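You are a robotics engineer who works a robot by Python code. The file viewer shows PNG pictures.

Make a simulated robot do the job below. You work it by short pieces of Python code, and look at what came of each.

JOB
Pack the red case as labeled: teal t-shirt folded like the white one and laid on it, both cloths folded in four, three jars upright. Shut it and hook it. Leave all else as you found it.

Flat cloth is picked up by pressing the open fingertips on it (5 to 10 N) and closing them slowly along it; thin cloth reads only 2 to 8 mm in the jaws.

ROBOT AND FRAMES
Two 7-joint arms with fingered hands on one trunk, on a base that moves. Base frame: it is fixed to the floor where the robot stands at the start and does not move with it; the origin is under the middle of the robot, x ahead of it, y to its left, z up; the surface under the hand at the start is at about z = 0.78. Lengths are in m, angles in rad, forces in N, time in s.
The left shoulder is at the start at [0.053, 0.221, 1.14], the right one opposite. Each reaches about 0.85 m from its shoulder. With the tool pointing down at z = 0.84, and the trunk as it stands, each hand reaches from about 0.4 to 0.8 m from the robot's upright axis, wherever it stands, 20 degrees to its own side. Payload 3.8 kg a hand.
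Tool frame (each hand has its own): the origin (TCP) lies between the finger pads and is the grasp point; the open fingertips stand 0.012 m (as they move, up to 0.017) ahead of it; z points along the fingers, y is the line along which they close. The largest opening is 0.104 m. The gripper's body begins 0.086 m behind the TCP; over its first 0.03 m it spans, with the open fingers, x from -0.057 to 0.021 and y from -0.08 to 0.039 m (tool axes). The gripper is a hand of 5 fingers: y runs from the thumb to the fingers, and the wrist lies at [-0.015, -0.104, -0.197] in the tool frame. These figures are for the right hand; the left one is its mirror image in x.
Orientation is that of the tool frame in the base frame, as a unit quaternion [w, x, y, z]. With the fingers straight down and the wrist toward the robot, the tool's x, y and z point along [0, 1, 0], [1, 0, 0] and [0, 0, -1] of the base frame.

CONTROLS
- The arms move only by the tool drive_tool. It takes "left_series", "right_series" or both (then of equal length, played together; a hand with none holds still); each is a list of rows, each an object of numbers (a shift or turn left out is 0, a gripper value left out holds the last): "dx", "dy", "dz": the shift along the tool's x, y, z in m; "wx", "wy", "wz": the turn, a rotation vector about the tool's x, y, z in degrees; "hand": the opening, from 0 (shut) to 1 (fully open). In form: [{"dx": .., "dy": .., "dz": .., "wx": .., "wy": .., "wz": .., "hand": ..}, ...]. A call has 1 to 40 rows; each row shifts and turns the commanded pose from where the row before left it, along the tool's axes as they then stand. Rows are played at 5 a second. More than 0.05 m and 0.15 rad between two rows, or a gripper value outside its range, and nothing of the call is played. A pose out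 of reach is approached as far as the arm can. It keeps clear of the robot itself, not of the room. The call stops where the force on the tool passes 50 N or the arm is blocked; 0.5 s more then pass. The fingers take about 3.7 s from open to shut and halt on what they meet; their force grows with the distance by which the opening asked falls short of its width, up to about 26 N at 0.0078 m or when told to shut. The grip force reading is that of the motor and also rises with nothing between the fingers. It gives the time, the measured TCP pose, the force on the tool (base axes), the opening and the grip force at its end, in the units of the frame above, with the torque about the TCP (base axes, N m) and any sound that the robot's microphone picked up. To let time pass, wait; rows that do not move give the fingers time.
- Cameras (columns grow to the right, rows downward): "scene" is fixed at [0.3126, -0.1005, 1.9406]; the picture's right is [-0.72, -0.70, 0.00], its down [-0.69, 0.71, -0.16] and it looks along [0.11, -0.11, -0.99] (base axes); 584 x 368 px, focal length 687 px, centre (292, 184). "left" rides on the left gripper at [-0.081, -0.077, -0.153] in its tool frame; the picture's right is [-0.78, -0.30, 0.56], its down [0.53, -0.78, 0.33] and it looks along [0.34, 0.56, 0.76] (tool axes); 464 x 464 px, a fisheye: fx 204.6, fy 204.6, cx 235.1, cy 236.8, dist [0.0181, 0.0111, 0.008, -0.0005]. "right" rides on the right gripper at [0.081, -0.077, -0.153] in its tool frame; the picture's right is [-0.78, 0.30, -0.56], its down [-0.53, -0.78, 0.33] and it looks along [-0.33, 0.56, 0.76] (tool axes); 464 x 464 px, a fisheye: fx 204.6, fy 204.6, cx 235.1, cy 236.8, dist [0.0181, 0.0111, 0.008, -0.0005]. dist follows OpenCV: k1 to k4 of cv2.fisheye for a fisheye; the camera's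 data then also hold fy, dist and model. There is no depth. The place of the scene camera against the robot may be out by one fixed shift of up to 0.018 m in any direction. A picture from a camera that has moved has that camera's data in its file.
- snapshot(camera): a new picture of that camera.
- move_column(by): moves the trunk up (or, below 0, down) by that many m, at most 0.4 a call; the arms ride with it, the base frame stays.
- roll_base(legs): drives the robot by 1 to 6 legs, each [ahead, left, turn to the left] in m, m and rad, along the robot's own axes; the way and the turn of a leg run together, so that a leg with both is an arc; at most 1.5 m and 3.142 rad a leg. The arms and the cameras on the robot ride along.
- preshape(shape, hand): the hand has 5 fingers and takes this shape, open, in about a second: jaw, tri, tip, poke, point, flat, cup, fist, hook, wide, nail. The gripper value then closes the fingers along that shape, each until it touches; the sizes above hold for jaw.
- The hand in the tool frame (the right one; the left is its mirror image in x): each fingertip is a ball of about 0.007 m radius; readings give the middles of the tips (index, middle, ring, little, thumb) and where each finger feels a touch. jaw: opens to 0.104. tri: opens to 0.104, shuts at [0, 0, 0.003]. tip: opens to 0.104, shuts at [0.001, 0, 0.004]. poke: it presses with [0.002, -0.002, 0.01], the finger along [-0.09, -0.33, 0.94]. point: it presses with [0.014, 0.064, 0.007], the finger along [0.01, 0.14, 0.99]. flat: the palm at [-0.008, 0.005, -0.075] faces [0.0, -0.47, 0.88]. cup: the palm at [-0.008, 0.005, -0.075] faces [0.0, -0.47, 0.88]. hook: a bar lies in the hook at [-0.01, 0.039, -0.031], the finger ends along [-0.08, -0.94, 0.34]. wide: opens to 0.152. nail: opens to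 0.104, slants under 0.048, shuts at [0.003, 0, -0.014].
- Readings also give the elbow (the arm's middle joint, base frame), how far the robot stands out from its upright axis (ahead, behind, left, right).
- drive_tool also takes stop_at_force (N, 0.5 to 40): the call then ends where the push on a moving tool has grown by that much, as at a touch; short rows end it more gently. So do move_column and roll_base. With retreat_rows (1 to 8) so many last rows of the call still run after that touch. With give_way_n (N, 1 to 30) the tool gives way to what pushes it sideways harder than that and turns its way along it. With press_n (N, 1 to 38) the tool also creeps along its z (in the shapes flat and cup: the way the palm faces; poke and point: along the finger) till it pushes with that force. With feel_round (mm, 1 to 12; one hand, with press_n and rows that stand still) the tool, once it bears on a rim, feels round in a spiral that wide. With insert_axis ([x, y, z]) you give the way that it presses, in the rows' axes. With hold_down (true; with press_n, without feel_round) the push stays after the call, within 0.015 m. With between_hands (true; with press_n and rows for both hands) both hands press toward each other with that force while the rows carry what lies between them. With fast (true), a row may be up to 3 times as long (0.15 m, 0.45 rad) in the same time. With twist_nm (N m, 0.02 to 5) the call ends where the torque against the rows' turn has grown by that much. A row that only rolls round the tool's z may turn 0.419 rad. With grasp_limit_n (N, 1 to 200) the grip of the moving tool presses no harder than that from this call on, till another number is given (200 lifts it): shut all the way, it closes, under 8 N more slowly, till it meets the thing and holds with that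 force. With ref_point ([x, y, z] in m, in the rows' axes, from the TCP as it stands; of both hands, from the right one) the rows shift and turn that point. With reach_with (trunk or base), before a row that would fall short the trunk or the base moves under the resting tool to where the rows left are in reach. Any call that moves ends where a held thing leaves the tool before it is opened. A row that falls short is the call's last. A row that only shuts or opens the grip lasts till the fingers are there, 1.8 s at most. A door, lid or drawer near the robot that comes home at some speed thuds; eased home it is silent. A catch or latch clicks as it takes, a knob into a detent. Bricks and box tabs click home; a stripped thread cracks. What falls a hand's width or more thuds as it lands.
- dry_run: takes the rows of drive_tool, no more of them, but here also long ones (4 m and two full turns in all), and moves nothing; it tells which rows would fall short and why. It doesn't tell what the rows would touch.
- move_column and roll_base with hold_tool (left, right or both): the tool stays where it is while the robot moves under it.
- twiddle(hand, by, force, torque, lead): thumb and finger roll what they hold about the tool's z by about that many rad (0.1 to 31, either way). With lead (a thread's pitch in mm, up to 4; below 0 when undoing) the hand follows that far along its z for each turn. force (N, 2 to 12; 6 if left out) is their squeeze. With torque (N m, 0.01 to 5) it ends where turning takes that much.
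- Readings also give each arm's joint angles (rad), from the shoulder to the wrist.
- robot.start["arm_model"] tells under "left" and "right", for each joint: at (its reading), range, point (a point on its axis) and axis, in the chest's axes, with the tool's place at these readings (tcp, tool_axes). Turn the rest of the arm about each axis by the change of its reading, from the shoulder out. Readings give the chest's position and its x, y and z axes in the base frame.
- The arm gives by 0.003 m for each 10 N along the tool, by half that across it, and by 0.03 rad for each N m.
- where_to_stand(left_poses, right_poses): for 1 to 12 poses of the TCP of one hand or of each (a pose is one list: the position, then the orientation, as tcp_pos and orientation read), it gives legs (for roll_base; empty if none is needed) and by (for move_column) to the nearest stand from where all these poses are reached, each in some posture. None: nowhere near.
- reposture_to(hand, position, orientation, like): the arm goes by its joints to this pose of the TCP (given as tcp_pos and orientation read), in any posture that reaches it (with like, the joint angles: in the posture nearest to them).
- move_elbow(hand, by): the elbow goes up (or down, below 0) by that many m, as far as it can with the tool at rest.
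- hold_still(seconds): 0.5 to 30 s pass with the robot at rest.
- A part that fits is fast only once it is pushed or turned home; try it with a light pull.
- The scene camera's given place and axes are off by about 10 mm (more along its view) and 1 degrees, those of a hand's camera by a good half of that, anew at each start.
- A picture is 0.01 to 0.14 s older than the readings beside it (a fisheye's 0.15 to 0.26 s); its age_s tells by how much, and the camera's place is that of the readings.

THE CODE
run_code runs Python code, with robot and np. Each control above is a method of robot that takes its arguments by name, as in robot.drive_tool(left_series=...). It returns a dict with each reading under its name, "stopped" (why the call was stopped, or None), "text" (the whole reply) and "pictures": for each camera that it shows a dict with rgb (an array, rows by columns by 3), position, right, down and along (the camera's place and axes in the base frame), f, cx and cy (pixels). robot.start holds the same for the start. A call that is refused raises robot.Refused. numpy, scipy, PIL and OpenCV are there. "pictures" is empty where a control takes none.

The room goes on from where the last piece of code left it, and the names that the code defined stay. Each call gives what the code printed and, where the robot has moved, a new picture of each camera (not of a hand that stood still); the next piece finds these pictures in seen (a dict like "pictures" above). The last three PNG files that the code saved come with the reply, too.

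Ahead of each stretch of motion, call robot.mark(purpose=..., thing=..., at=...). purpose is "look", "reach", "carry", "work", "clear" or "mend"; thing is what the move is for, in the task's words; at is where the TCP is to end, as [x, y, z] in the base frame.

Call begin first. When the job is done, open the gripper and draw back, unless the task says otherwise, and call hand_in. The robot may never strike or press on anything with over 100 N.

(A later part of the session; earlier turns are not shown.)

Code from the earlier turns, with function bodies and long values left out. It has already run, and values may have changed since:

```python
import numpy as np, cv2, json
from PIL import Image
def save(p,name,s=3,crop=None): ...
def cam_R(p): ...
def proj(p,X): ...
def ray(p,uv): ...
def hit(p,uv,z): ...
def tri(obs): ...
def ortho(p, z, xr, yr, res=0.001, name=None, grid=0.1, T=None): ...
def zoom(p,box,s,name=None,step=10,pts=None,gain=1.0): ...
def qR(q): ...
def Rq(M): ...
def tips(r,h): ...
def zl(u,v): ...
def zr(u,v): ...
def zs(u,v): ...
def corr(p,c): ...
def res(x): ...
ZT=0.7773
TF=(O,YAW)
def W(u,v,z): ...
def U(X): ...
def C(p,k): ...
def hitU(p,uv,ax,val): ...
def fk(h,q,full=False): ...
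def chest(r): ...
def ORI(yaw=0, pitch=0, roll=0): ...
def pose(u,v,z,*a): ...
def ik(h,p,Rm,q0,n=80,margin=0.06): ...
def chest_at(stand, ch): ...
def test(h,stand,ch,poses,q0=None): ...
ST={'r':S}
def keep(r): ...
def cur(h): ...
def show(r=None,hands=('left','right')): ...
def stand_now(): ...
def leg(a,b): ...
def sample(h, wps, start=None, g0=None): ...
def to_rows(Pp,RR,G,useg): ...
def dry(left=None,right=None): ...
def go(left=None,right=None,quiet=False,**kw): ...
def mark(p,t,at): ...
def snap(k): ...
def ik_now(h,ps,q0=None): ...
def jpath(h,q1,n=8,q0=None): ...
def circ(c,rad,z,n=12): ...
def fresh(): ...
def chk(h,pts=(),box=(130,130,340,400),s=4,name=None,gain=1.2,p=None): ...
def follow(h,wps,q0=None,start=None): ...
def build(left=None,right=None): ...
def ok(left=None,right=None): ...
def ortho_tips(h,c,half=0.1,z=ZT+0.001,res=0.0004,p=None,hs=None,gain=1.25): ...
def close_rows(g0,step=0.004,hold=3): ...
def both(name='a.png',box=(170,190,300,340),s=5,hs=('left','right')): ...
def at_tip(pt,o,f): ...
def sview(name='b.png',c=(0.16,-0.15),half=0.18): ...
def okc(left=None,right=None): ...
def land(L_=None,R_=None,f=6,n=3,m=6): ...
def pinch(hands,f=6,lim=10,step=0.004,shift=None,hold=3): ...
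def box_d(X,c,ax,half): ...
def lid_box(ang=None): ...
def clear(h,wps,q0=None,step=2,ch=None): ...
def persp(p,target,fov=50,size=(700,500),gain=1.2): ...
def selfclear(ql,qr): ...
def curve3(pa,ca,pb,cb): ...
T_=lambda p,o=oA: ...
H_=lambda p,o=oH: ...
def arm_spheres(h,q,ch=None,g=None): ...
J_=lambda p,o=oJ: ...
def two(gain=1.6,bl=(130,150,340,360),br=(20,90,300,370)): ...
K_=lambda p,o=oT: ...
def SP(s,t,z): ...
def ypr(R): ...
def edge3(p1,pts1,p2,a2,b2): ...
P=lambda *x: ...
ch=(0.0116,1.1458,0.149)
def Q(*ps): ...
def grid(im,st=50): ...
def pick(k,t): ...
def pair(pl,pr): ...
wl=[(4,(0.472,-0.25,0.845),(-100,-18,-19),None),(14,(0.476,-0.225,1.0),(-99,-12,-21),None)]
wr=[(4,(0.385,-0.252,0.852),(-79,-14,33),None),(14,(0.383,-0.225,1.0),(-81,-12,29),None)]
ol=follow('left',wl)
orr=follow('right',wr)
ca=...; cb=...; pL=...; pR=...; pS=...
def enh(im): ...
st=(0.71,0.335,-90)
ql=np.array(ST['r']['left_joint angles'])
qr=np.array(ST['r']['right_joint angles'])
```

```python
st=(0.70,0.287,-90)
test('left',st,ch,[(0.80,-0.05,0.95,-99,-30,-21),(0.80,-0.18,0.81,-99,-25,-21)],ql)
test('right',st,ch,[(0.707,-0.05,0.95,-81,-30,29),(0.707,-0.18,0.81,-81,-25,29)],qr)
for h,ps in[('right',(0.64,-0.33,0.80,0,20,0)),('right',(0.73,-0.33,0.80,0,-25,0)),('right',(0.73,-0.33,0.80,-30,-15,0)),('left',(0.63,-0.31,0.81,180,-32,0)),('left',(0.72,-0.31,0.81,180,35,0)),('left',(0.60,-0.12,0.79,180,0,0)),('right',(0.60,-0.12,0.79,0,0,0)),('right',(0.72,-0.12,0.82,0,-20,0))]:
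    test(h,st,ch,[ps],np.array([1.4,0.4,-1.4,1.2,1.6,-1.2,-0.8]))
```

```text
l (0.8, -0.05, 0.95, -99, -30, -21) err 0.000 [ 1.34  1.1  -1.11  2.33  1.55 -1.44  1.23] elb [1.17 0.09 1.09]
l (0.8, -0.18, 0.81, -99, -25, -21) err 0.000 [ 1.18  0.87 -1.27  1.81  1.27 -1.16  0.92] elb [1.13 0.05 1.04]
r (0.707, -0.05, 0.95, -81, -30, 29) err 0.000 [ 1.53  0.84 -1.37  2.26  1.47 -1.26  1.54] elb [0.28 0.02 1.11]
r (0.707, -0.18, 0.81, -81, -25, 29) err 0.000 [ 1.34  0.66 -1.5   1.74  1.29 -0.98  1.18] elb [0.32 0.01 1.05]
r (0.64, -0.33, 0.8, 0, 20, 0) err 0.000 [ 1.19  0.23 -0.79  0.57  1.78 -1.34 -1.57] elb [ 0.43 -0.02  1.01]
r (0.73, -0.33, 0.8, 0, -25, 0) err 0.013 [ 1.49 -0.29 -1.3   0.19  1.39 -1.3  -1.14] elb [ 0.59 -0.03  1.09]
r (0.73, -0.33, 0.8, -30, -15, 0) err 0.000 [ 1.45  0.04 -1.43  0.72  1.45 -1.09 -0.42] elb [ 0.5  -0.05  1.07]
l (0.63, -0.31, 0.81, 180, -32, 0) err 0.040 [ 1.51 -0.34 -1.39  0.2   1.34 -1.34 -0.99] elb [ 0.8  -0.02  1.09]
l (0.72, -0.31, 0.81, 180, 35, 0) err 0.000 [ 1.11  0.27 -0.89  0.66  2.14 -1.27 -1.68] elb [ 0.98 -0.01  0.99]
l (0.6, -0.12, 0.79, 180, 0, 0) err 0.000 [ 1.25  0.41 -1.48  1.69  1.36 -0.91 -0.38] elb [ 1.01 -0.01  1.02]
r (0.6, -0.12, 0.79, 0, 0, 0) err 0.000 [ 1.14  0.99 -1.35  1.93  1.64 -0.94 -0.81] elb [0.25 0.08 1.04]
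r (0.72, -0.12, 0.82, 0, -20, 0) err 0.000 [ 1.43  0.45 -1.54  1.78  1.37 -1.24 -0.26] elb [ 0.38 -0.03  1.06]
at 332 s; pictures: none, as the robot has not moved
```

```python
st=(0.56,0.242,-90)
test('left',st,ch,[(0.80,-0.05,0.95,-99,-30,-21),(0.80,-0.18,0.81,-99,-25,-21),(0.511,-0.555,0.97,-102,28,-24)],ql)
test('right',st,ch,[(0.707,-0.05,0.95,-81,-30,29),(0.707,-0.18,0.81,-81,-25,29),(0.417,-0.555,0.97,-78,28,24)],qr)
for h,ps in[('right',(0.64,-0.33,0.80,0,20,0)),('right',(0.75,-0.33,0.80,0,-25,0)),('right',(0.75,-0.33,0.80,-30,-15,0)),('left',(0.81,-0.33,0.81,180,0,0)),('left',(0.61,-0.12,0.79,180,0,0)),('left',(0.74,-0.12,0.82,180,20,0)),('right',(0.60,-0.12,0.79,0,0,0)),('right',(0.72,-0.12,0.82,0,-20,0))]:
    test(h,st,ch,[ps],np.array([1.4,0.4,-1.4,1.2,1.6,-1.2,-0.8]))
print(leg(stand_now(),st))
```

```text
l (0.8, -0.05, 0.95, -99, -30, -21) err 0.000 [ 1.18  1.75 -1.    2.43  1.84 -1.25  0.72] elb [1.07 0.21 1.17]
l (0.8, -0.18, 0.81, -99, -25, -21) err 0.000 [ 1.01  1.29 -1.14  1.94  1.47 -1.06  0.61] elb [1.05 0.1  1.08]
l (0.511, -0.555, 0.97, -102, 28, -24) err 0.000 [ 1.47 -0.01 -1.04  0.5   1.31 -0.41  0.06] elb [ 0.75 -0.1   1.08]
r (0.707, -0.05, 0.95, -81, -30, 29) err 0.000 [ 1.58  0.32 -1.45  2.1   1.3  -1.31  1.9 ] elb [ 0.27 -0.09  1.1 ]
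r (0.707, -0.18, 0.81, -81, -25, 29) err 0.000 [ 1.39  0.3  -1.6   1.65  1.12 -1.01  1.52] elb [ 0.28 -0.08  1.05]
r (0.417, -0.555, 0.97, -78, 28, 24) err 0.000 [ 1.46  0.44 -1.17  0.72  1.89 -0.5  -0.35] elb [ 0.24 -0.08  1.08]
r (0.64, -0.33, 0.8, 0, 20, 0) err 0.000 [ 1.17  0.2  -1.12  0.9   1.91 -1.01 -1.3 ] elb [ 0.31 -0.06  1.  ]
r (0.75, -0.33, 0.8, 0, -25, 0) err 0.090 [ 1.48 -0.34 -1.39  0.09  1.4  -1.22 -0.93] elb [ 0.46 -0.07  1.08]
r (0.75, -0.33, 0.8, -30, -15, 0) err 0.095 [ 1.45 -0.34 -1.41  0.27  1.37 -1.04 -0.35] elb [ 0.46 -0.07  1.08]
l (0.81, -0.33, 0.81, 180, 0, 0) err 0.000 [ 1.28  0.76 -1.2   1.04  1.92 -1.34 -1.45] elb [ 0.96 -0.02  1.05]
l (0.61, -0.12, 0.79, 180, 0, 0) err 0.000 [ 1.15  0.94 -1.42  2.08  1.45 -0.88 -0.56] elb [1.   0.02 1.04]
l (0.74, -0.12, 0.82, 180, 20, 0) err 0.000 [ 0.83  1.38 -1.13  1.99  2.33 -0.87 -1.53] elb [1.06 0.13 1.08]
r (0.6, -0.12, 0.79, 0, 0, 0) err 0.000 [ 1.2   0.65 -1.49  1.97  1.3  -0.9  -0.33] elb [ 0.19 -0.03  1.02]
r (0.72, -0.12, 0.82, 0, -20, 0) err 0.000 [ 1.44  0.02 -1.59  1.53  1.31 -1.24 -0.05] elb [ 0.36 -0.09  1.06]
[-0.015944330351681496, 0.09906688041369276, -0.0034718247901990022]
at 332 s; pictures: none, as the robot has not moved
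```

```python
st=(0.59,0.256,-90)
test('left',st,ch,[(0.763,-0.045,0.95,-90,-30,-21),(0.785,-0.175,0.81,-90,-25,-21),(0.511,-0.555,0.97,-100,33,-24)],ql)
test('right',st,ch,[(0.671,-0.06,0.95,-72,-30,29),(0.693,-0.19,0.81,-72,-25,29),(0.417,-0.555,0.97,-80,33,24)],qr)
for h,ps in[('left',(0.66,-0.32,0.81,188,-32,0)),('left',(0.75,-0.31,0.81,188,35,0)),('left',(0.80,-0.32,0.81,-82,-20,0)),('right',(0.76,-0.30,0.79,-82,0,0)),('right',(0.59,-0.14,0.79,0,0,0)),('right',(0.72,-0.12,0.82,8,-20,0))]:
    test(h,st,ch,[ps],np.array([1.4,0.4,-1.4,1.2,1.6,-1.2,-0.8]))
print(leg(stand_now(),st))
```

```text
l (0.763, -0.045, 0.95, -90, -30, -21) err 0.026 [ 1.23  1.53 -1.01  2.45  1.66 -1.3   1.17] elb [1.1  0.16 1.14]
l (0.785, -0.175, 0.81, -90, -25, -21) err 0.000 [ 1.05  1.21 -1.19  2.    1.31 -1.06  0.94] elb [1.07 0.1  1.07]
l (0.511, -0.555, 0.97, -100, 33, -24) err 0.004 [ 1.52 -0.2  -0.98  0.2   1.52 -0.26 -0.27] elb [ 0.73 -0.07  1.1 ]
r (0.671, -0.06, 0.95, -72, -30, 29) err 0.000 [ 1.55  0.55 -1.41  2.14  1.45 -1.28  1.54] elb [ 0.24 -0.06  1.1 ]
r (0.693, -0.19, 0.81, -72, -25, 29) err 0.000 [ 1.36  0.38 -1.53  1.59  1.29 -1.01  1.15] elb [ 0.29 -0.06  1.04]
r (0.417, -0.555, 0.97, -80, 33, 24) err 0.000 [ 1.4   0.42 -0.98  0.65  1.9  -0.49 -0.56] elb [ 0.27 -0.06  1.07]
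l (0.66, -0.32, 0.81, 188, -32, 0) err 0.000 [ 1.51  0.22 -1.54  0.97  1.46 -1.37 -0.69] elb [ 0.85 -0.08  1.08]
l (0.75, -0.31, 0.81, 188, 35, 0) err 0.000 [ 0.94  0.7  -0.87  1.03  2.31 -1.21 -1.65] elb [0.98 0.02 0.99]
l (0.8, -0.32, 0.81, -82, -20, 0) err 0.000 [ 1.44  0.77 -1.48  1.45  1.16 -1.24  0.87] elb [ 0.99 -0.02  1.08]
r (0.76, -0.3, 0.79, -82, 0, 0) err 0.000 [ 1.34 -0.13 -1.55  1.08  0.6  -1.19  1.24] elb [ 0.44 -0.06  1.04]
r (0.59, -0.14, 0.79, 0, 0, 0) err 0.000 [ 1.19  0.73 -1.43  1.91  1.44 -0.91 -0.52] elb [ 0.2  -0.    1.02]
r (0.72, -0.12, 0.82, 8, -20, 0) err 0.000 [ 1.44  0.1  -1.57  1.57  1.37 -1.25 -0.25] elb [ 0.37 -0.08  1.06]
[-0.029892238917330838, 0.12909115305329938, -0.0034718247901990022]
at 332 s; pictures: none, as the robot has not moved
```

```python
st=(0.625,0.272,-90)
test('left',st,ch,[(0.765,-0.052,0.95,-91,-32,-21),(0.785,-0.18,0.81,-91,-25,-21)],ql)
for h,ps in[('left',(0.66,-0.32,0.81,188,-32,0)),('left',(0.75,-0.31,0.81,188,35,0))]:
    test(h,st,ch,[ps],np.array([1.4,0.4,-1.4,1.2,1.6,-1.2,-0.8]))
mark('mend','teal t-shirt: set down to fold the opened side again',(0.74,-0.185,0.81))
r=keep(robot.roll_base(legs=[leg(stand_now(),st)])); print(r['stopped'],stand_now()); show(r,['left','right'])
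def two_h(c,yaw,pitch,d=0.093,rl=-21,rr=29,dy=9):
    a=np.radians(yaw); e=np.array([np.cos(a),np.sin(a),0])*d/2; c=np.array(c)
    return (tuple(c+e),(-90+yaw-dy,pitch,rl),None),(tuple(c-e),(-90+yaw+dy,pitch,rr),None)
def seq(L):
    wl=[];wr=[]
    for x in L:
        a,b=two_h(*x[1:]); wl.append((x[0],)+a); wr.append((x[0],)+b)
    return wl,wr
wl,wr=seq([(8,(0.70,-0.085,0.99),6,-28),(11,(0.718,-0.058,0.955),8,-32),(14,(0.721,-0.078,0.92),8,-32),(25,(0.736,-0.185,0.812),8,-26)])
ol=follow('left',wl); orr=follow('right',wr); print(min(selfclear(a[0],b[0]) for a,b in zip(ol,orr)),max(q[1] for q,e in ol),max(q[3] for q,e in ol),max(e for q,e in ol))
print(ok(wl,wr))
```

```text
l (0.765, -0.052, 0.95, -91, -32, -21) err 0.000 [ 1.35  1.31 -1.13  2.4   1.61 -1.39  1.26] elb [1.12 0.12 1.12]
l (0.785, -0.18, 0.81, -91, -25, -21) err 0.000 [ 1.17  1.08 -1.29  1.93  1.29 -1.08  0.99] elb [1.09 0.08 1.06]
l (0.66, -0.32, 0.81, 188, -32, 0) err 0.000 [ 1.51  0.04 -1.52  0.71  1.46 -1.37 -0.76] elb [ 0.83 -0.07  1.08]
l (0.75, -0.31, 0.81, 188, 35, 0) err 0.000 [ 0.98  0.6  -0.88  0.98  2.26 -1.19 -1.63] elb [0.99 0.02 0.98]
None (np.float64(0.6285861150312048), np.float64(0.27246215515182465), np.float64(-90.14485376939119))
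left [ 0.6388 -0.1789  1.0005] [-99.5 -12.1 -21.1] F [ 0.5  1.1 -1.5] gap 0.0076 gf 9.6 q [ 1.48  0.73 -1.15  2.05  1.27 -1.4   1.25]
right [ 0.5457 -0.1783  1.0006] [-81.1 -12.   29. ] F [1.2 0.3 0.9] gap 0.0098 gf 10.1 q [ 1.56  1.08 -1.27  2.13  1.49 -1.13  1.12]
(np.float64(0.011), 'cam', 'cam') 1.2840420422052372 2.40279329578741 1.6410910791538506e-07
True
at 335 s; pictures: scene, right, left
```

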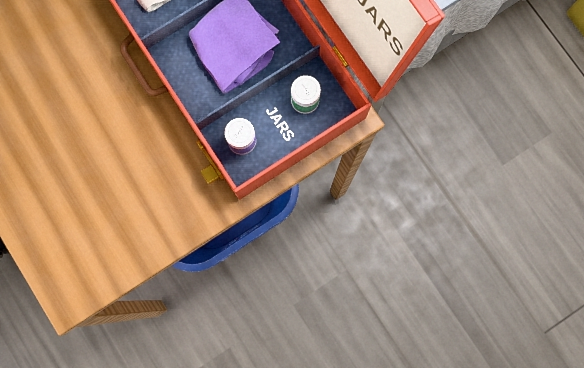

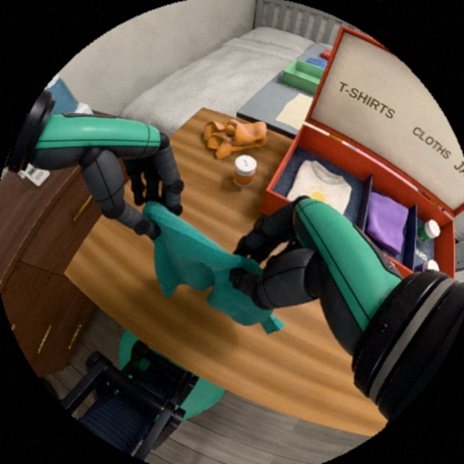

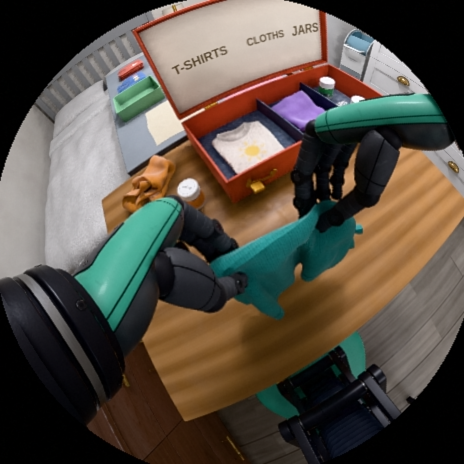

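```python
fresh()
kw=(0.094,-27,32,6)
wl,wr=seq([(8,(0.685,-0.085,0.99),6,-26)+kw,(11,(0.70,-0.058,0.955),8,-30)+kw,(14,(0.712,-0.078,0.92),8,-30)+kw,(25,(0.738,-0.188,0.815),8,-24)+kw])
ol=follow('left',wl); orr=follow('right',wr); m=min(selfclear(a[0],b[0]) for a,b in zip(ol,orr)); print(m,max(q[1] for q,e in ol),max(q[3] for q,e in ol),max(e for q,e in ol))
if m[0]>0.028 and ok(wl,wr):
    r=go(wl,wr)
    pR=snap('right'); pL=snap('left')
    a,ca=persp(pL,(0.72,-0.12,0.80),75,(800,700),1.6); b,cb=persp(pR,(0.72,-0.12,0.80),75,(800,700),1.6)
    Image.fromarray(np.hstack([grid(a),grid(b)])).save('a.png')
    Image.fromarray(np.hstack([ortho(p,ZT+.012,(0.54,0.86),(-0.26,0.04),0.0005,None,0.05,TF) for p in(pL,pR)])).save('b.png')
```

```text
(np.float64(0.034), 'cam', 'cam') 1.3426657784170655 2.46678568029778 2.7768106547872e-07
left [ 0.7832 -0.1823  0.8148] [-88.2 -24.1 -27.1] F [ 0.3  0.9 -1.5] gap 0.0073 gf 9.9 q [ 1.06  1.12 -1.2   1.96  1.3  -1.    1.06]
right [ 0.6905 -0.1943  0.8146] [-75.8 -23.9  31.9] F [0.9 0.2 0.8] gap 0.0098 gf 10.3 q [ 1.35  0.52 -1.51  1.65  1.31 -0.95  1.15]
at 343 s; pictures: scene, right, left, a.png, b.png
```

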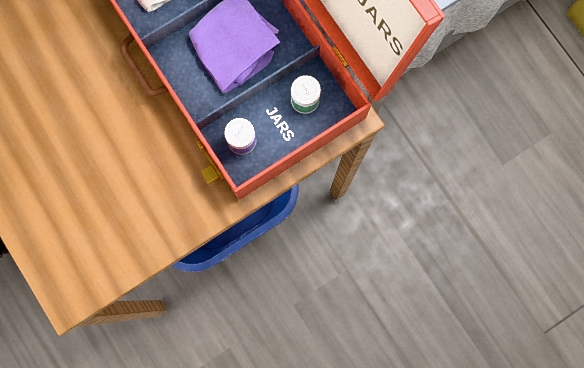

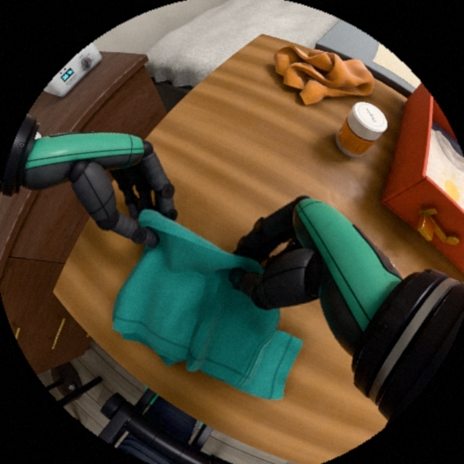

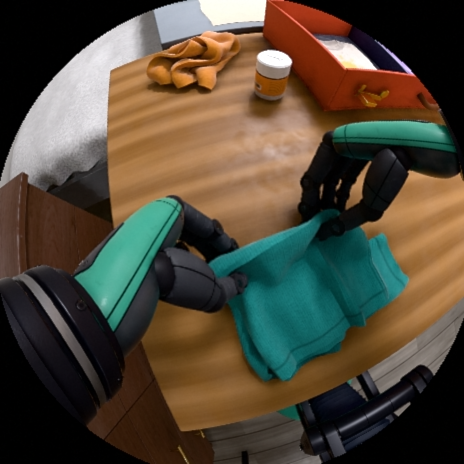

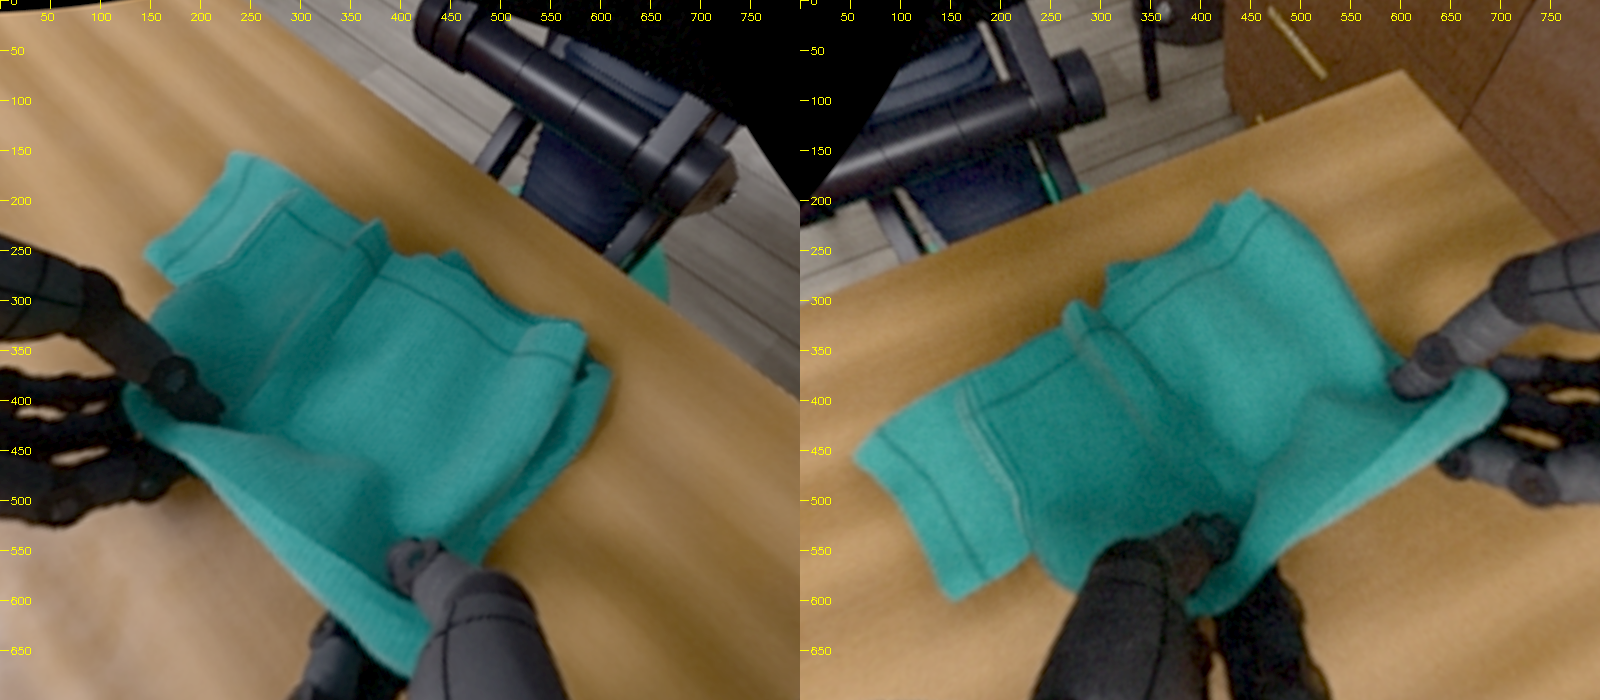

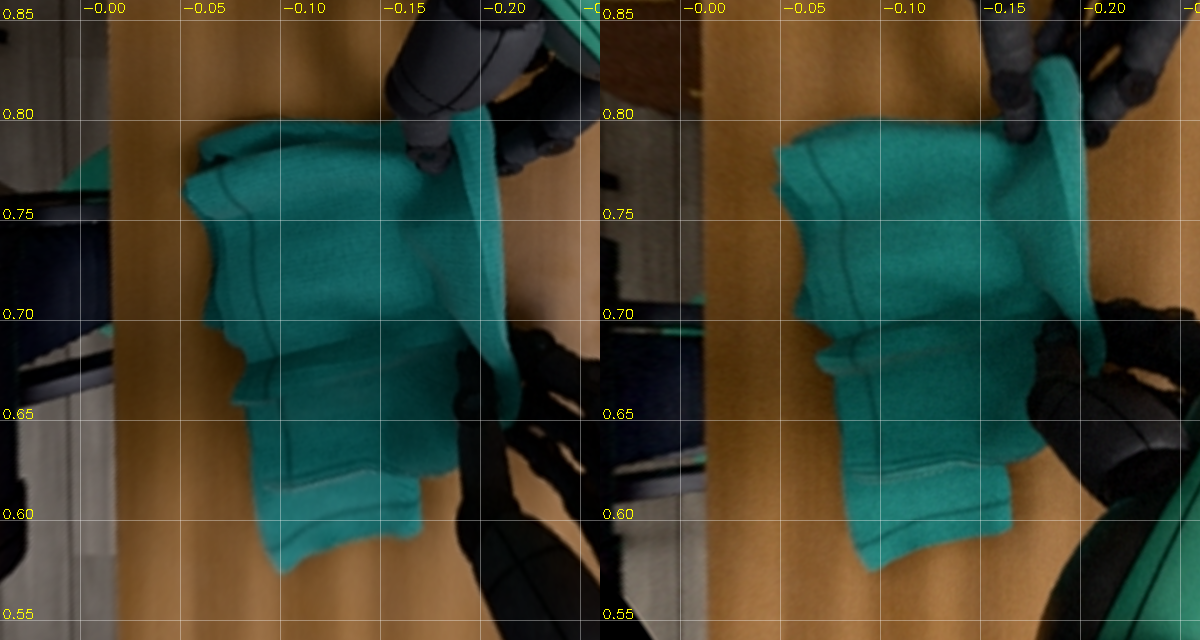

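```python
fresh()
wl=[(2,(0.783,-0.184,0.810),None,0.0),(8,(0.783,-0.189,0.811),None,0.034),(12,(0.80,-0.188,0.86),(-92,-18,-22),0.036),(26,(0.885,-0.14,0.885),(-172,0,0),0.04)]
wr=[(2,(0.6905,-0.196,0.810),None,0.0),(8,(0.6915,-0.201,0.811),None,0.034),(12,(0.68,-0.197,0.86),(-70,-18,26),0.036),(26,(0.712,-0.103,0.835),(4,-24,0),0.036)]
ol=follow('left',wl); orr=follow('right',wr); m=min(selfclear(a[0],b[0]) for a,b in zip(ol,orr)); print(m,ol[-1],orr[-1])
if m[0]>0.028 and ok(wl,wr):
    r=go(wl,wr)
    pR=snap('right'); pL=snap('left')
    a,ca=persp(pL,(0.72,-0.12,0.80),55,(800,700),1.6); b,cb=persp(pR,(0.72,-0.12,0.80),75,(800,700),1.6)
    Image.fromarray(np.hstack([grid(a),grid(b)])).save('a.png')
    Image.fromarray(np.hstack([ortho_tips(h,(0.70,-0.12),0.14,z=ZT+.012,res=0.0005,p=p,hs=['right']) for h,p in(('left',pL),('right',pR))])).save('b.png')
```

```text
(np.float64(0.048), 'cam', 'cam') (array([ 1.0779,  1.4166, -1.0533,  1.9739,  1.9867, -1.122 , -1.0405]), np.float64(2.8806077162684316e-08)) (array([ 1.56  ,  0.2072, -1.6477,  1.6942,  1.4349, -1.2576, -0.1472]), np.float64(1.0364896969555914e-08))
stretched 1.04 rows 27
stretched 1.04 rows 27
left [ 0.8858 -0.1389  0.8847] [-171.7   -0.2   -0. ] F [ 0.2  0.7 -0.4] gap 0.0386 gf 0.0 q [ 1.02  1.42 -1.    1.98  1.98 -1.12 -1.03]
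right [ 0.7117 -0.1032  0.8353] [  3.9 -23.8   0.3] F [0.2 0.5 0. ] gap 0.0361 gf 0.1 q [ 1.56  0.21 -1.64  1.69  1.44 -1.26 -0.15]
at 349 s; pictures: scene, right, left, a.png, b.png
```

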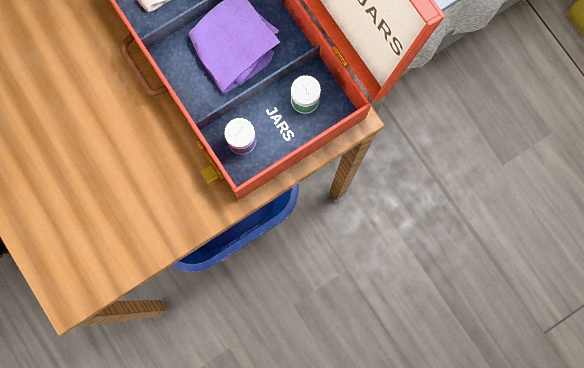

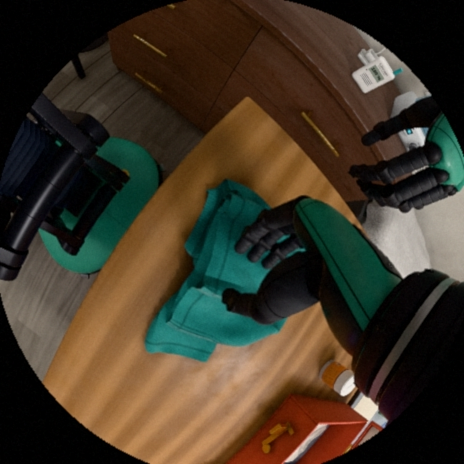

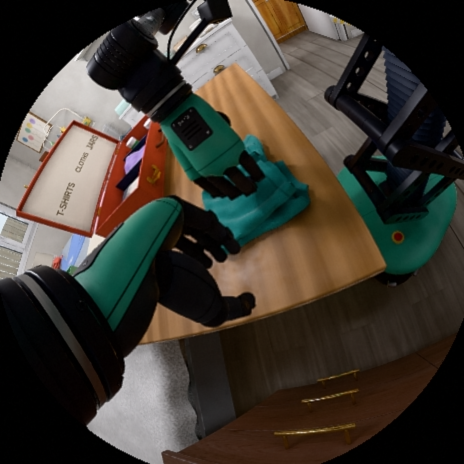

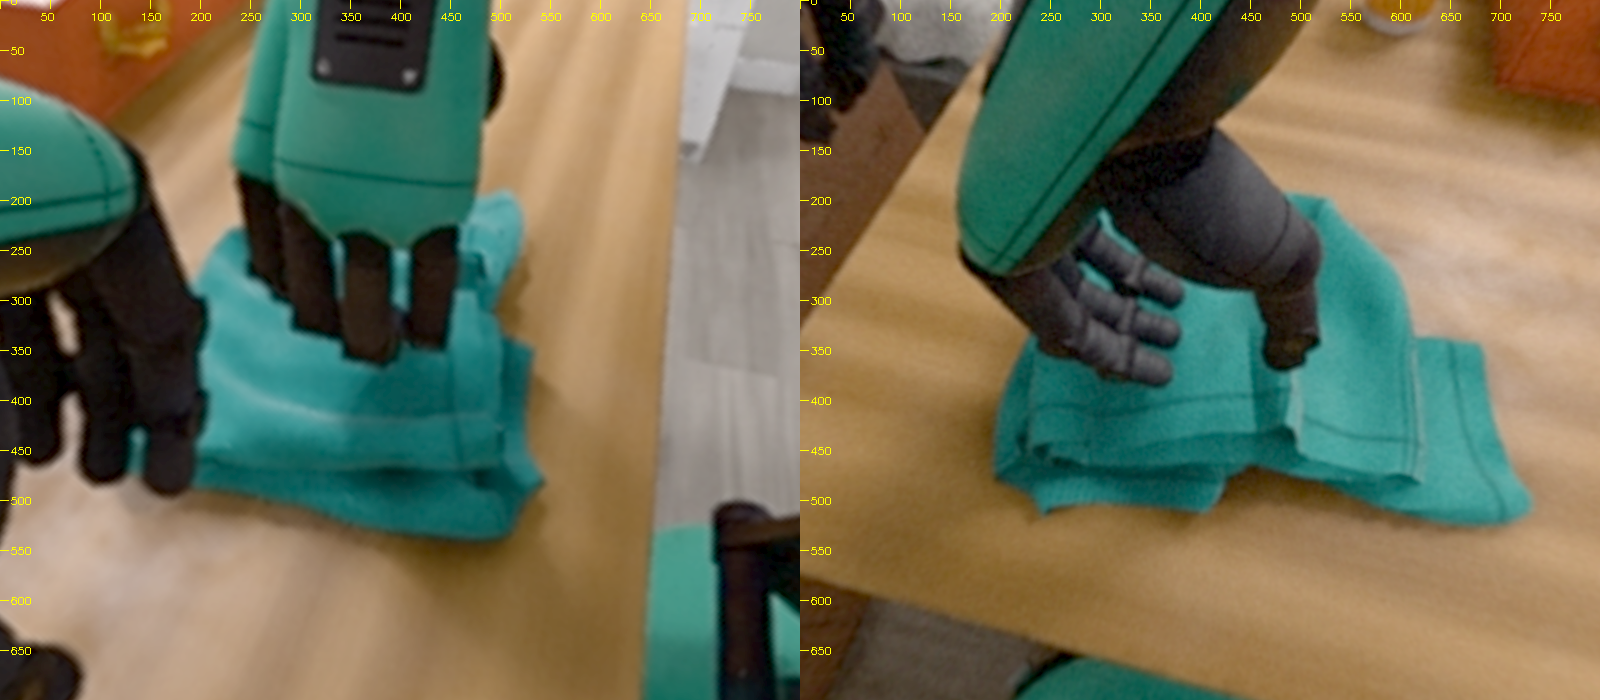

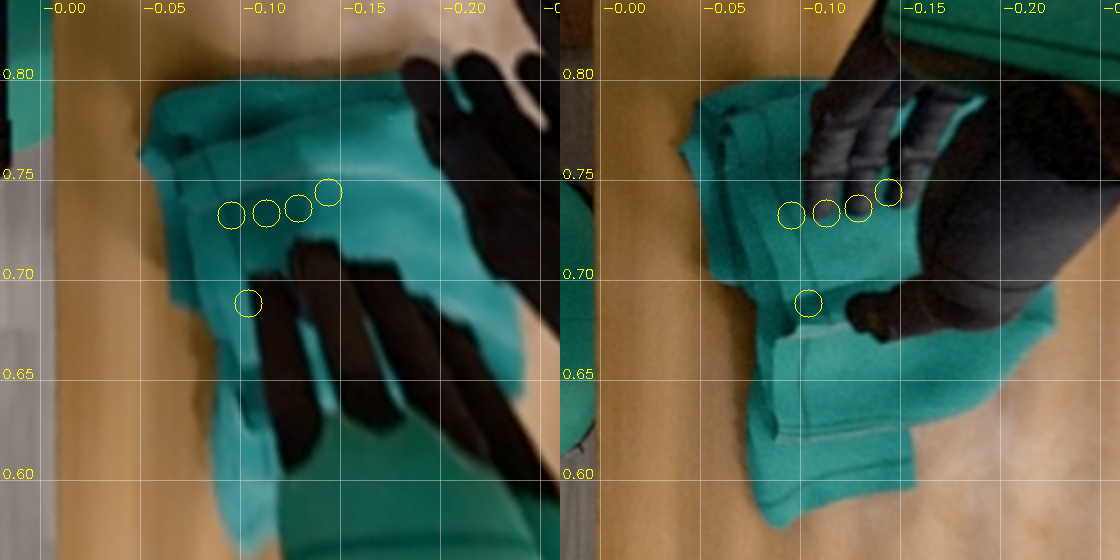

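```python
fresh()
mark('mend','teal t-shirt: slide clear of the jar',(0.745,-0.075,0.808))
r=go(None,[(3,(0.710,-0.105,0.811),None,None)],quiet=True)
r=go(None,[(5,None,None)],press_n=3); z=U(cur('right')[0])[2]
r=go(None,[(6,tuple(U(cur('right')[0])+[0.036,0.031,0]),(7,-24,0),None),(7,None,None,None)],press_n=3)
r=go(None,[(4,tuple(U(cur('right')[0])+[0.002,0,0.04]),None,None),(12,(0.625,-0.095,0.865),(0,-5,0),0.04)])
pR=snap('right'); pL=snap('left')
a,ca=persp(pL,(0.75,-0.09,0.80),60,(800,700),1.6); b,cb=persp(pR,(0.75,-0.09,0.80),55,(800,700),1.6)
Image.fromarray(np.hstack([grid(a),grid(b)])).save('a.png')
Image.fromarray(np.hstack([ortho_tips(h,(0.73,-0.10),0.14,z=ZT+.018,res=0.0005,p=p,hs=['right']) for h,p in(('left',pL),('right',pR))])).save('b.png')
```

```text
right [ 0.7094 -0.105   0.8071] [  3.7 -23.7   0.3] F [0.8 0.6 1.3] gap 0.0361 gf 0.1 q [ 1.51  0.21 -1.67  1.66  1.4  -1.22 -0.17]
right [ 0.7428 -0.0742  0.8037] [  7.1 -23.8  -0.4] F [-1.8 -0.7  8.9] gap 0.0361 gf 0.0 q [ 1.49  0.11 -1.69  1.66  1.36 -1.22 -0.12]
right [ 0.6251 -0.0956  0.8631] [ 0.2 -5.4  0.2] F [0.3 0.6 0.6] gap 0.0395 gf 0.0 q [ 1.44  0.75 -1.5   2.08  1.48 -1.04 -0.29]
at 357 s; pictures: scene, right, a.png, b.png
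```

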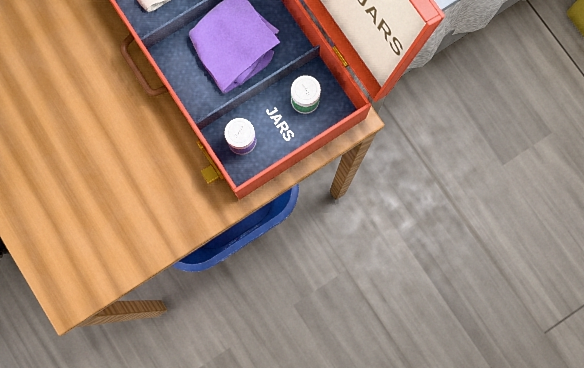

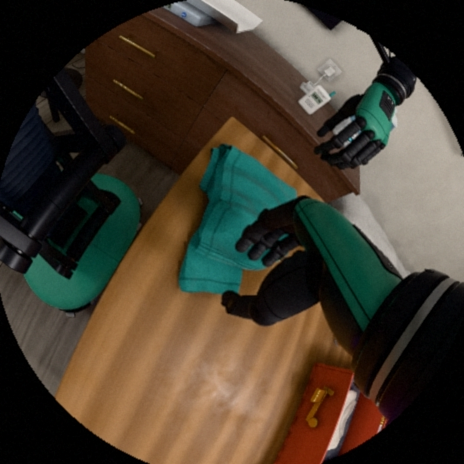

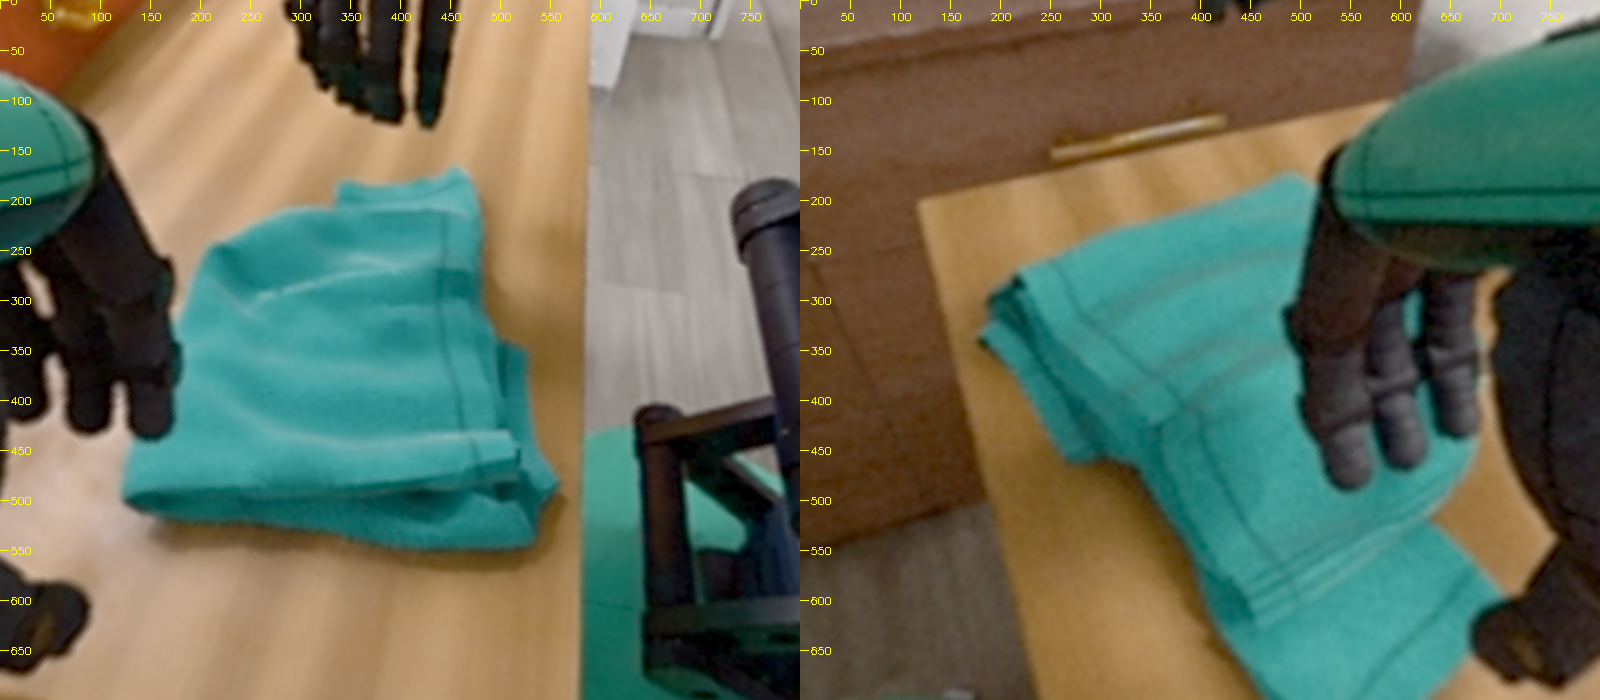

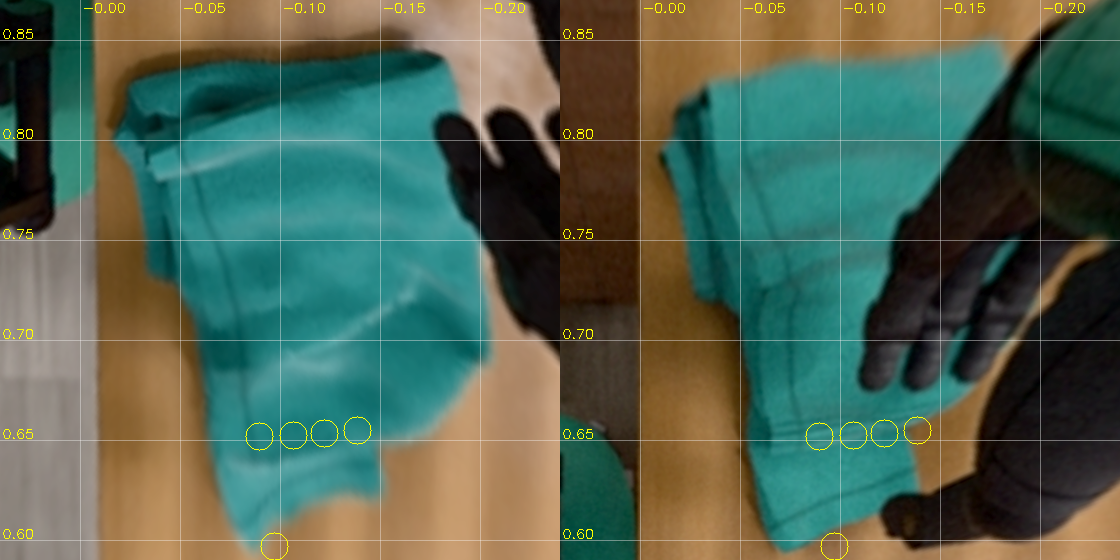

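```python
fresh()
for nm,p1,p2 in [('hem near corner',(512,432),(232,285)),('collar pt near',(557,487),(180,342)),('collar pt far',(524,345),(272,462)),('hem far corner',(470,210),(448,622)),('cuff tip',(460,170),(470,740)),('fold near',(125,498),(497,176))]:
    X,e=tri([(ca,p1),(cb,p2)]); print(nm,U(X).round(3),e)
p0=pick('right',349.3); _,cb0=persp(p0,(0.72,-0.12,0.80),75,(800,700),1.6)
a2,ca2=persp(pL,(0.77,-0.05,0.80),30,(800,700),1.6); b2,cb2=persp(pR,(0.75,-0.05,0.80),35,(800,700),1.6)
Image.fromarray(np.hstack([grid(enh(a2)),grid(enh(b2))])).save('a.png')
for yw,pt in[(-85,10),(-85,20),(-100,20),(-100,30)]:
    print(yw,pt,okc(None,[(12,(0.72,-0.02,0.84),(yw,pt,0),None),(16,(0.76,-0.05,0.81),(yw,pt,0),None)]))
```

```text
hem near corner [ 0.795 -0.037  0.814] [[1.1, 0.3], [1.0, -0.2]]
collar pt near [ 0.799 -0.013  0.787] [[5.5, 1.0], [5.4, -0.8]]
collar pt far [ 0.726 -0.033  0.789] [[4.4, 0.9], [5.8, -1.5]]
hem far corner [ 0.644 -0.068  0.8  ] [[8.2, 2.7], [14.7, -5.8]]
cuff tip [ 0.613 -0.069  0.801] [[23.1, 6.6], [46.7, -21.6]]
fold near [ 0.842 -0.179  0.798] [[0.2, 0.1], [0.1, -0.1]]
right hand would fall short: row 11, 12, 13 (row 11: the arm would meet the robot's body; short by 0.009 m and 0.07 rad; another posture of the arm reaches the last pose; with reach_with the robot looks for a place from which the rows are in reach)
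-85 10 False
right hand would fall short: row 9, 10, 11, 12, 13, 14 (row 9: the arm would meet the robot's body; short by 0.004 m and 0.052 rad; another posture of the arm reaches the last pose; with reach_with the robot looks for a place from which the rows are in reach)
-85 20 False
right hand would fall short: row 9, 10, 11, 12, 13, 14, 15, 16 (row 9: the arm would meet the robot's body; short by 0.011 m and 0.157 rad; another posture of the arm reaches the last pose; with reach_with the robot looks for a place from which the rows are in reach)
-100 20 False
right hand would fall short: row 8, 9, 10, 11, 12, 13, 14, 15, 16 (row 8: the arm would meet the robot's body; short by 0.007 m and 0.105 rad; another posture of the arm reaches the last pose; with reach_with the robot looks for a place from which the rows are in reach)
-100 30 False
at 357 s; pictures: scene, a.png
```

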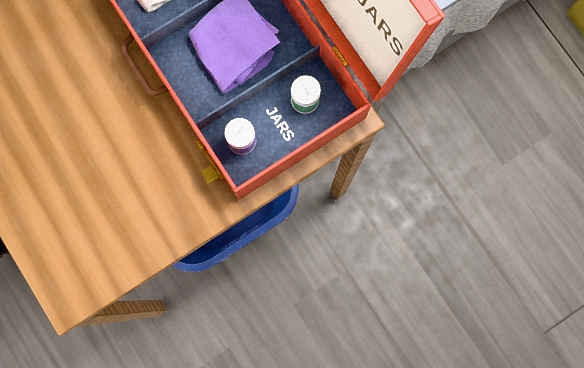

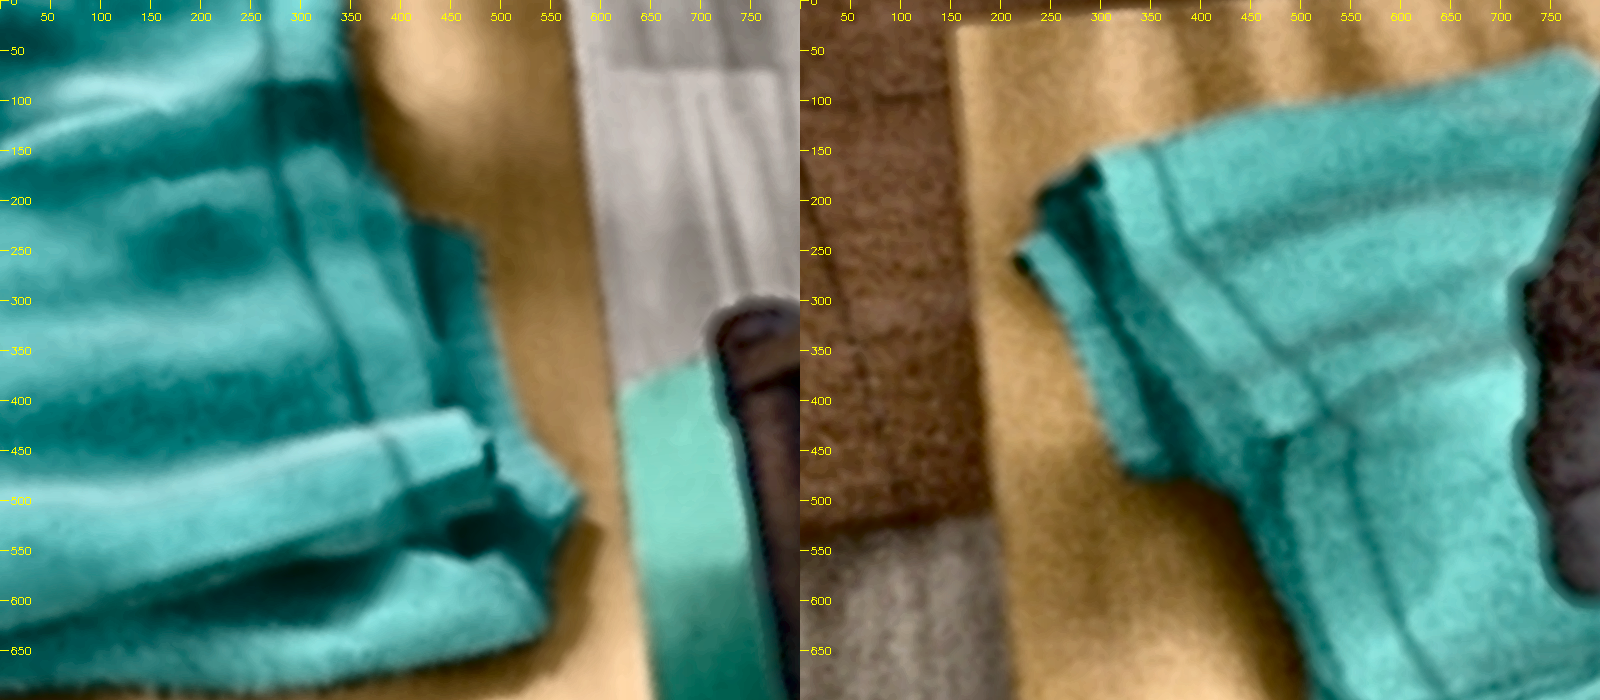

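```python
wl=[(10,(0.803,-0.05,0.842),(-150,10,0),0.04)]
wr=[(13,(0.655,-0.11,0.875),(-72,8,8),0.05)]
ol=follow('left',wl+[(14,(0.797,-0.052,0.816),None,None),(24,(0.81,-0.11,0.90),(-120,5,-10),None)]); orr=follow('right',wr)
print(min(selfclear(ol[i][0],orr[min(i,len(orr)-1)][0]) for i in range(len(ol))),ol[10],ol[14],ol[-1],orr[-1])
print(ok(wl+[(14,(0.797,-0.052,0.816),None,None),(24,(0.81,-0.11,0.90),(-120,5,-10),None)],wr))
```

```text
(np.float64(0.078), 'cam', 'cam') (array([ 0.7907,  1.6952, -1.1729,  2.476 ,  1.5392, -0.3796, -0.4297]), np.float64(9.685430522834494e-05)) (array([ 0.7529,  1.619 , -1.2089,  2.4293,  1.393 , -0.3552, -0.3512]), np.float64(1.5004647278722545e-05)) (array([ 0.9421,  1.6085, -1.0288,  2.4585,  1.2442, -0.6633,  0.4883]), np.float64(7.44091433407089e-07)) (array([ 1.1915,  0.6731, -1.4492,  2.3657,  0.3977, -1.386 ,  1.3786]), np.float64(4.568989311096143e-08))
True
at 357 s; pictures: scene
```

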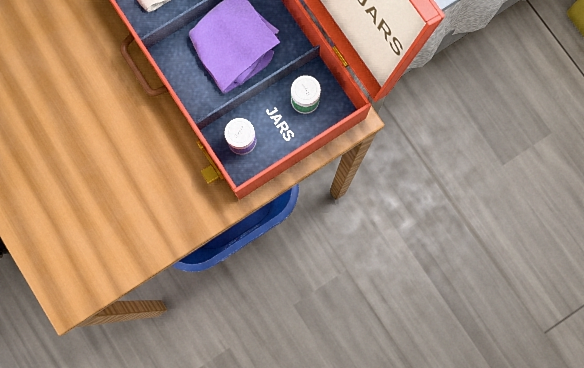

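```python
wl=[(10,(0.802,-0.05,0.842),(-162,2,0),0.04)]
ol=follow('left',wl+[(14,(0.797,-0.052,0.816),None,None),(24,(0.81,-0.12,0.90),(-120,-5,-10),None)]); print(ol[10],ol[14],ol[-1])
if ok(wl,wr):
    mark('mend','teal t-shirt: open the half fold',(0.797,-0.052,0.816))
    r=go(wl,wr)
    pR=snap('right'); pL=snap('left')
    a,ca=persp(pL,(0.79,-0.055,0.81),45,(800,700),1.6); b,cb=persp(pR,(0.78,-0.055,0.81),50,(800,700),1.6)
    Image.fromarray(np.hstack([grid(a),grid(b)])).save('a.png')
    Image.fromarray(np.hstack([ortho_tips(h,(0.78,-0.07),0.09,z=0.812,res=0.0003,p=p,hs=['left']) for h,p in(('left',pL),('right',pR))])).save('b.png')
```

```text
(array([ 0.8737,  1.5554, -1.121 ,  2.4088,  1.6181, -0.7034, -0.5659]), np.float64(2.419378590430741e-06)) (array([ 0.8362,  1.4975, -1.1596,  2.3671,  1.5327, -0.67  , -0.55  ]), np.float64(2.721287855985123e-07)) (array([ 1.025 ,  1.4254, -0.9983,  2.3465,  1.3464, -0.9767,  0.4607]), np.float64(1.6820884118332308e-07))
left [ 0.8021 -0.0496  0.8421] [-162.2    1.8   -0.1] F [ 0.2  0.5 -0.3] gap 0.0386 gf 0.0 q [ 0.86  1.55 -1.1   2.41  1.62 -0.71 -0.57]
right [ 0.6552 -0.109   0.8744] [-72.2   8.    8.1] F [0.5 0.3 0.3] gap 0.049 gf 0.1 q [ 1.18  0.67 -1.44  2.37  0.39 -1.39  1.38]
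at 359 s; pictures: scene, right, left, a.png, b.png
```

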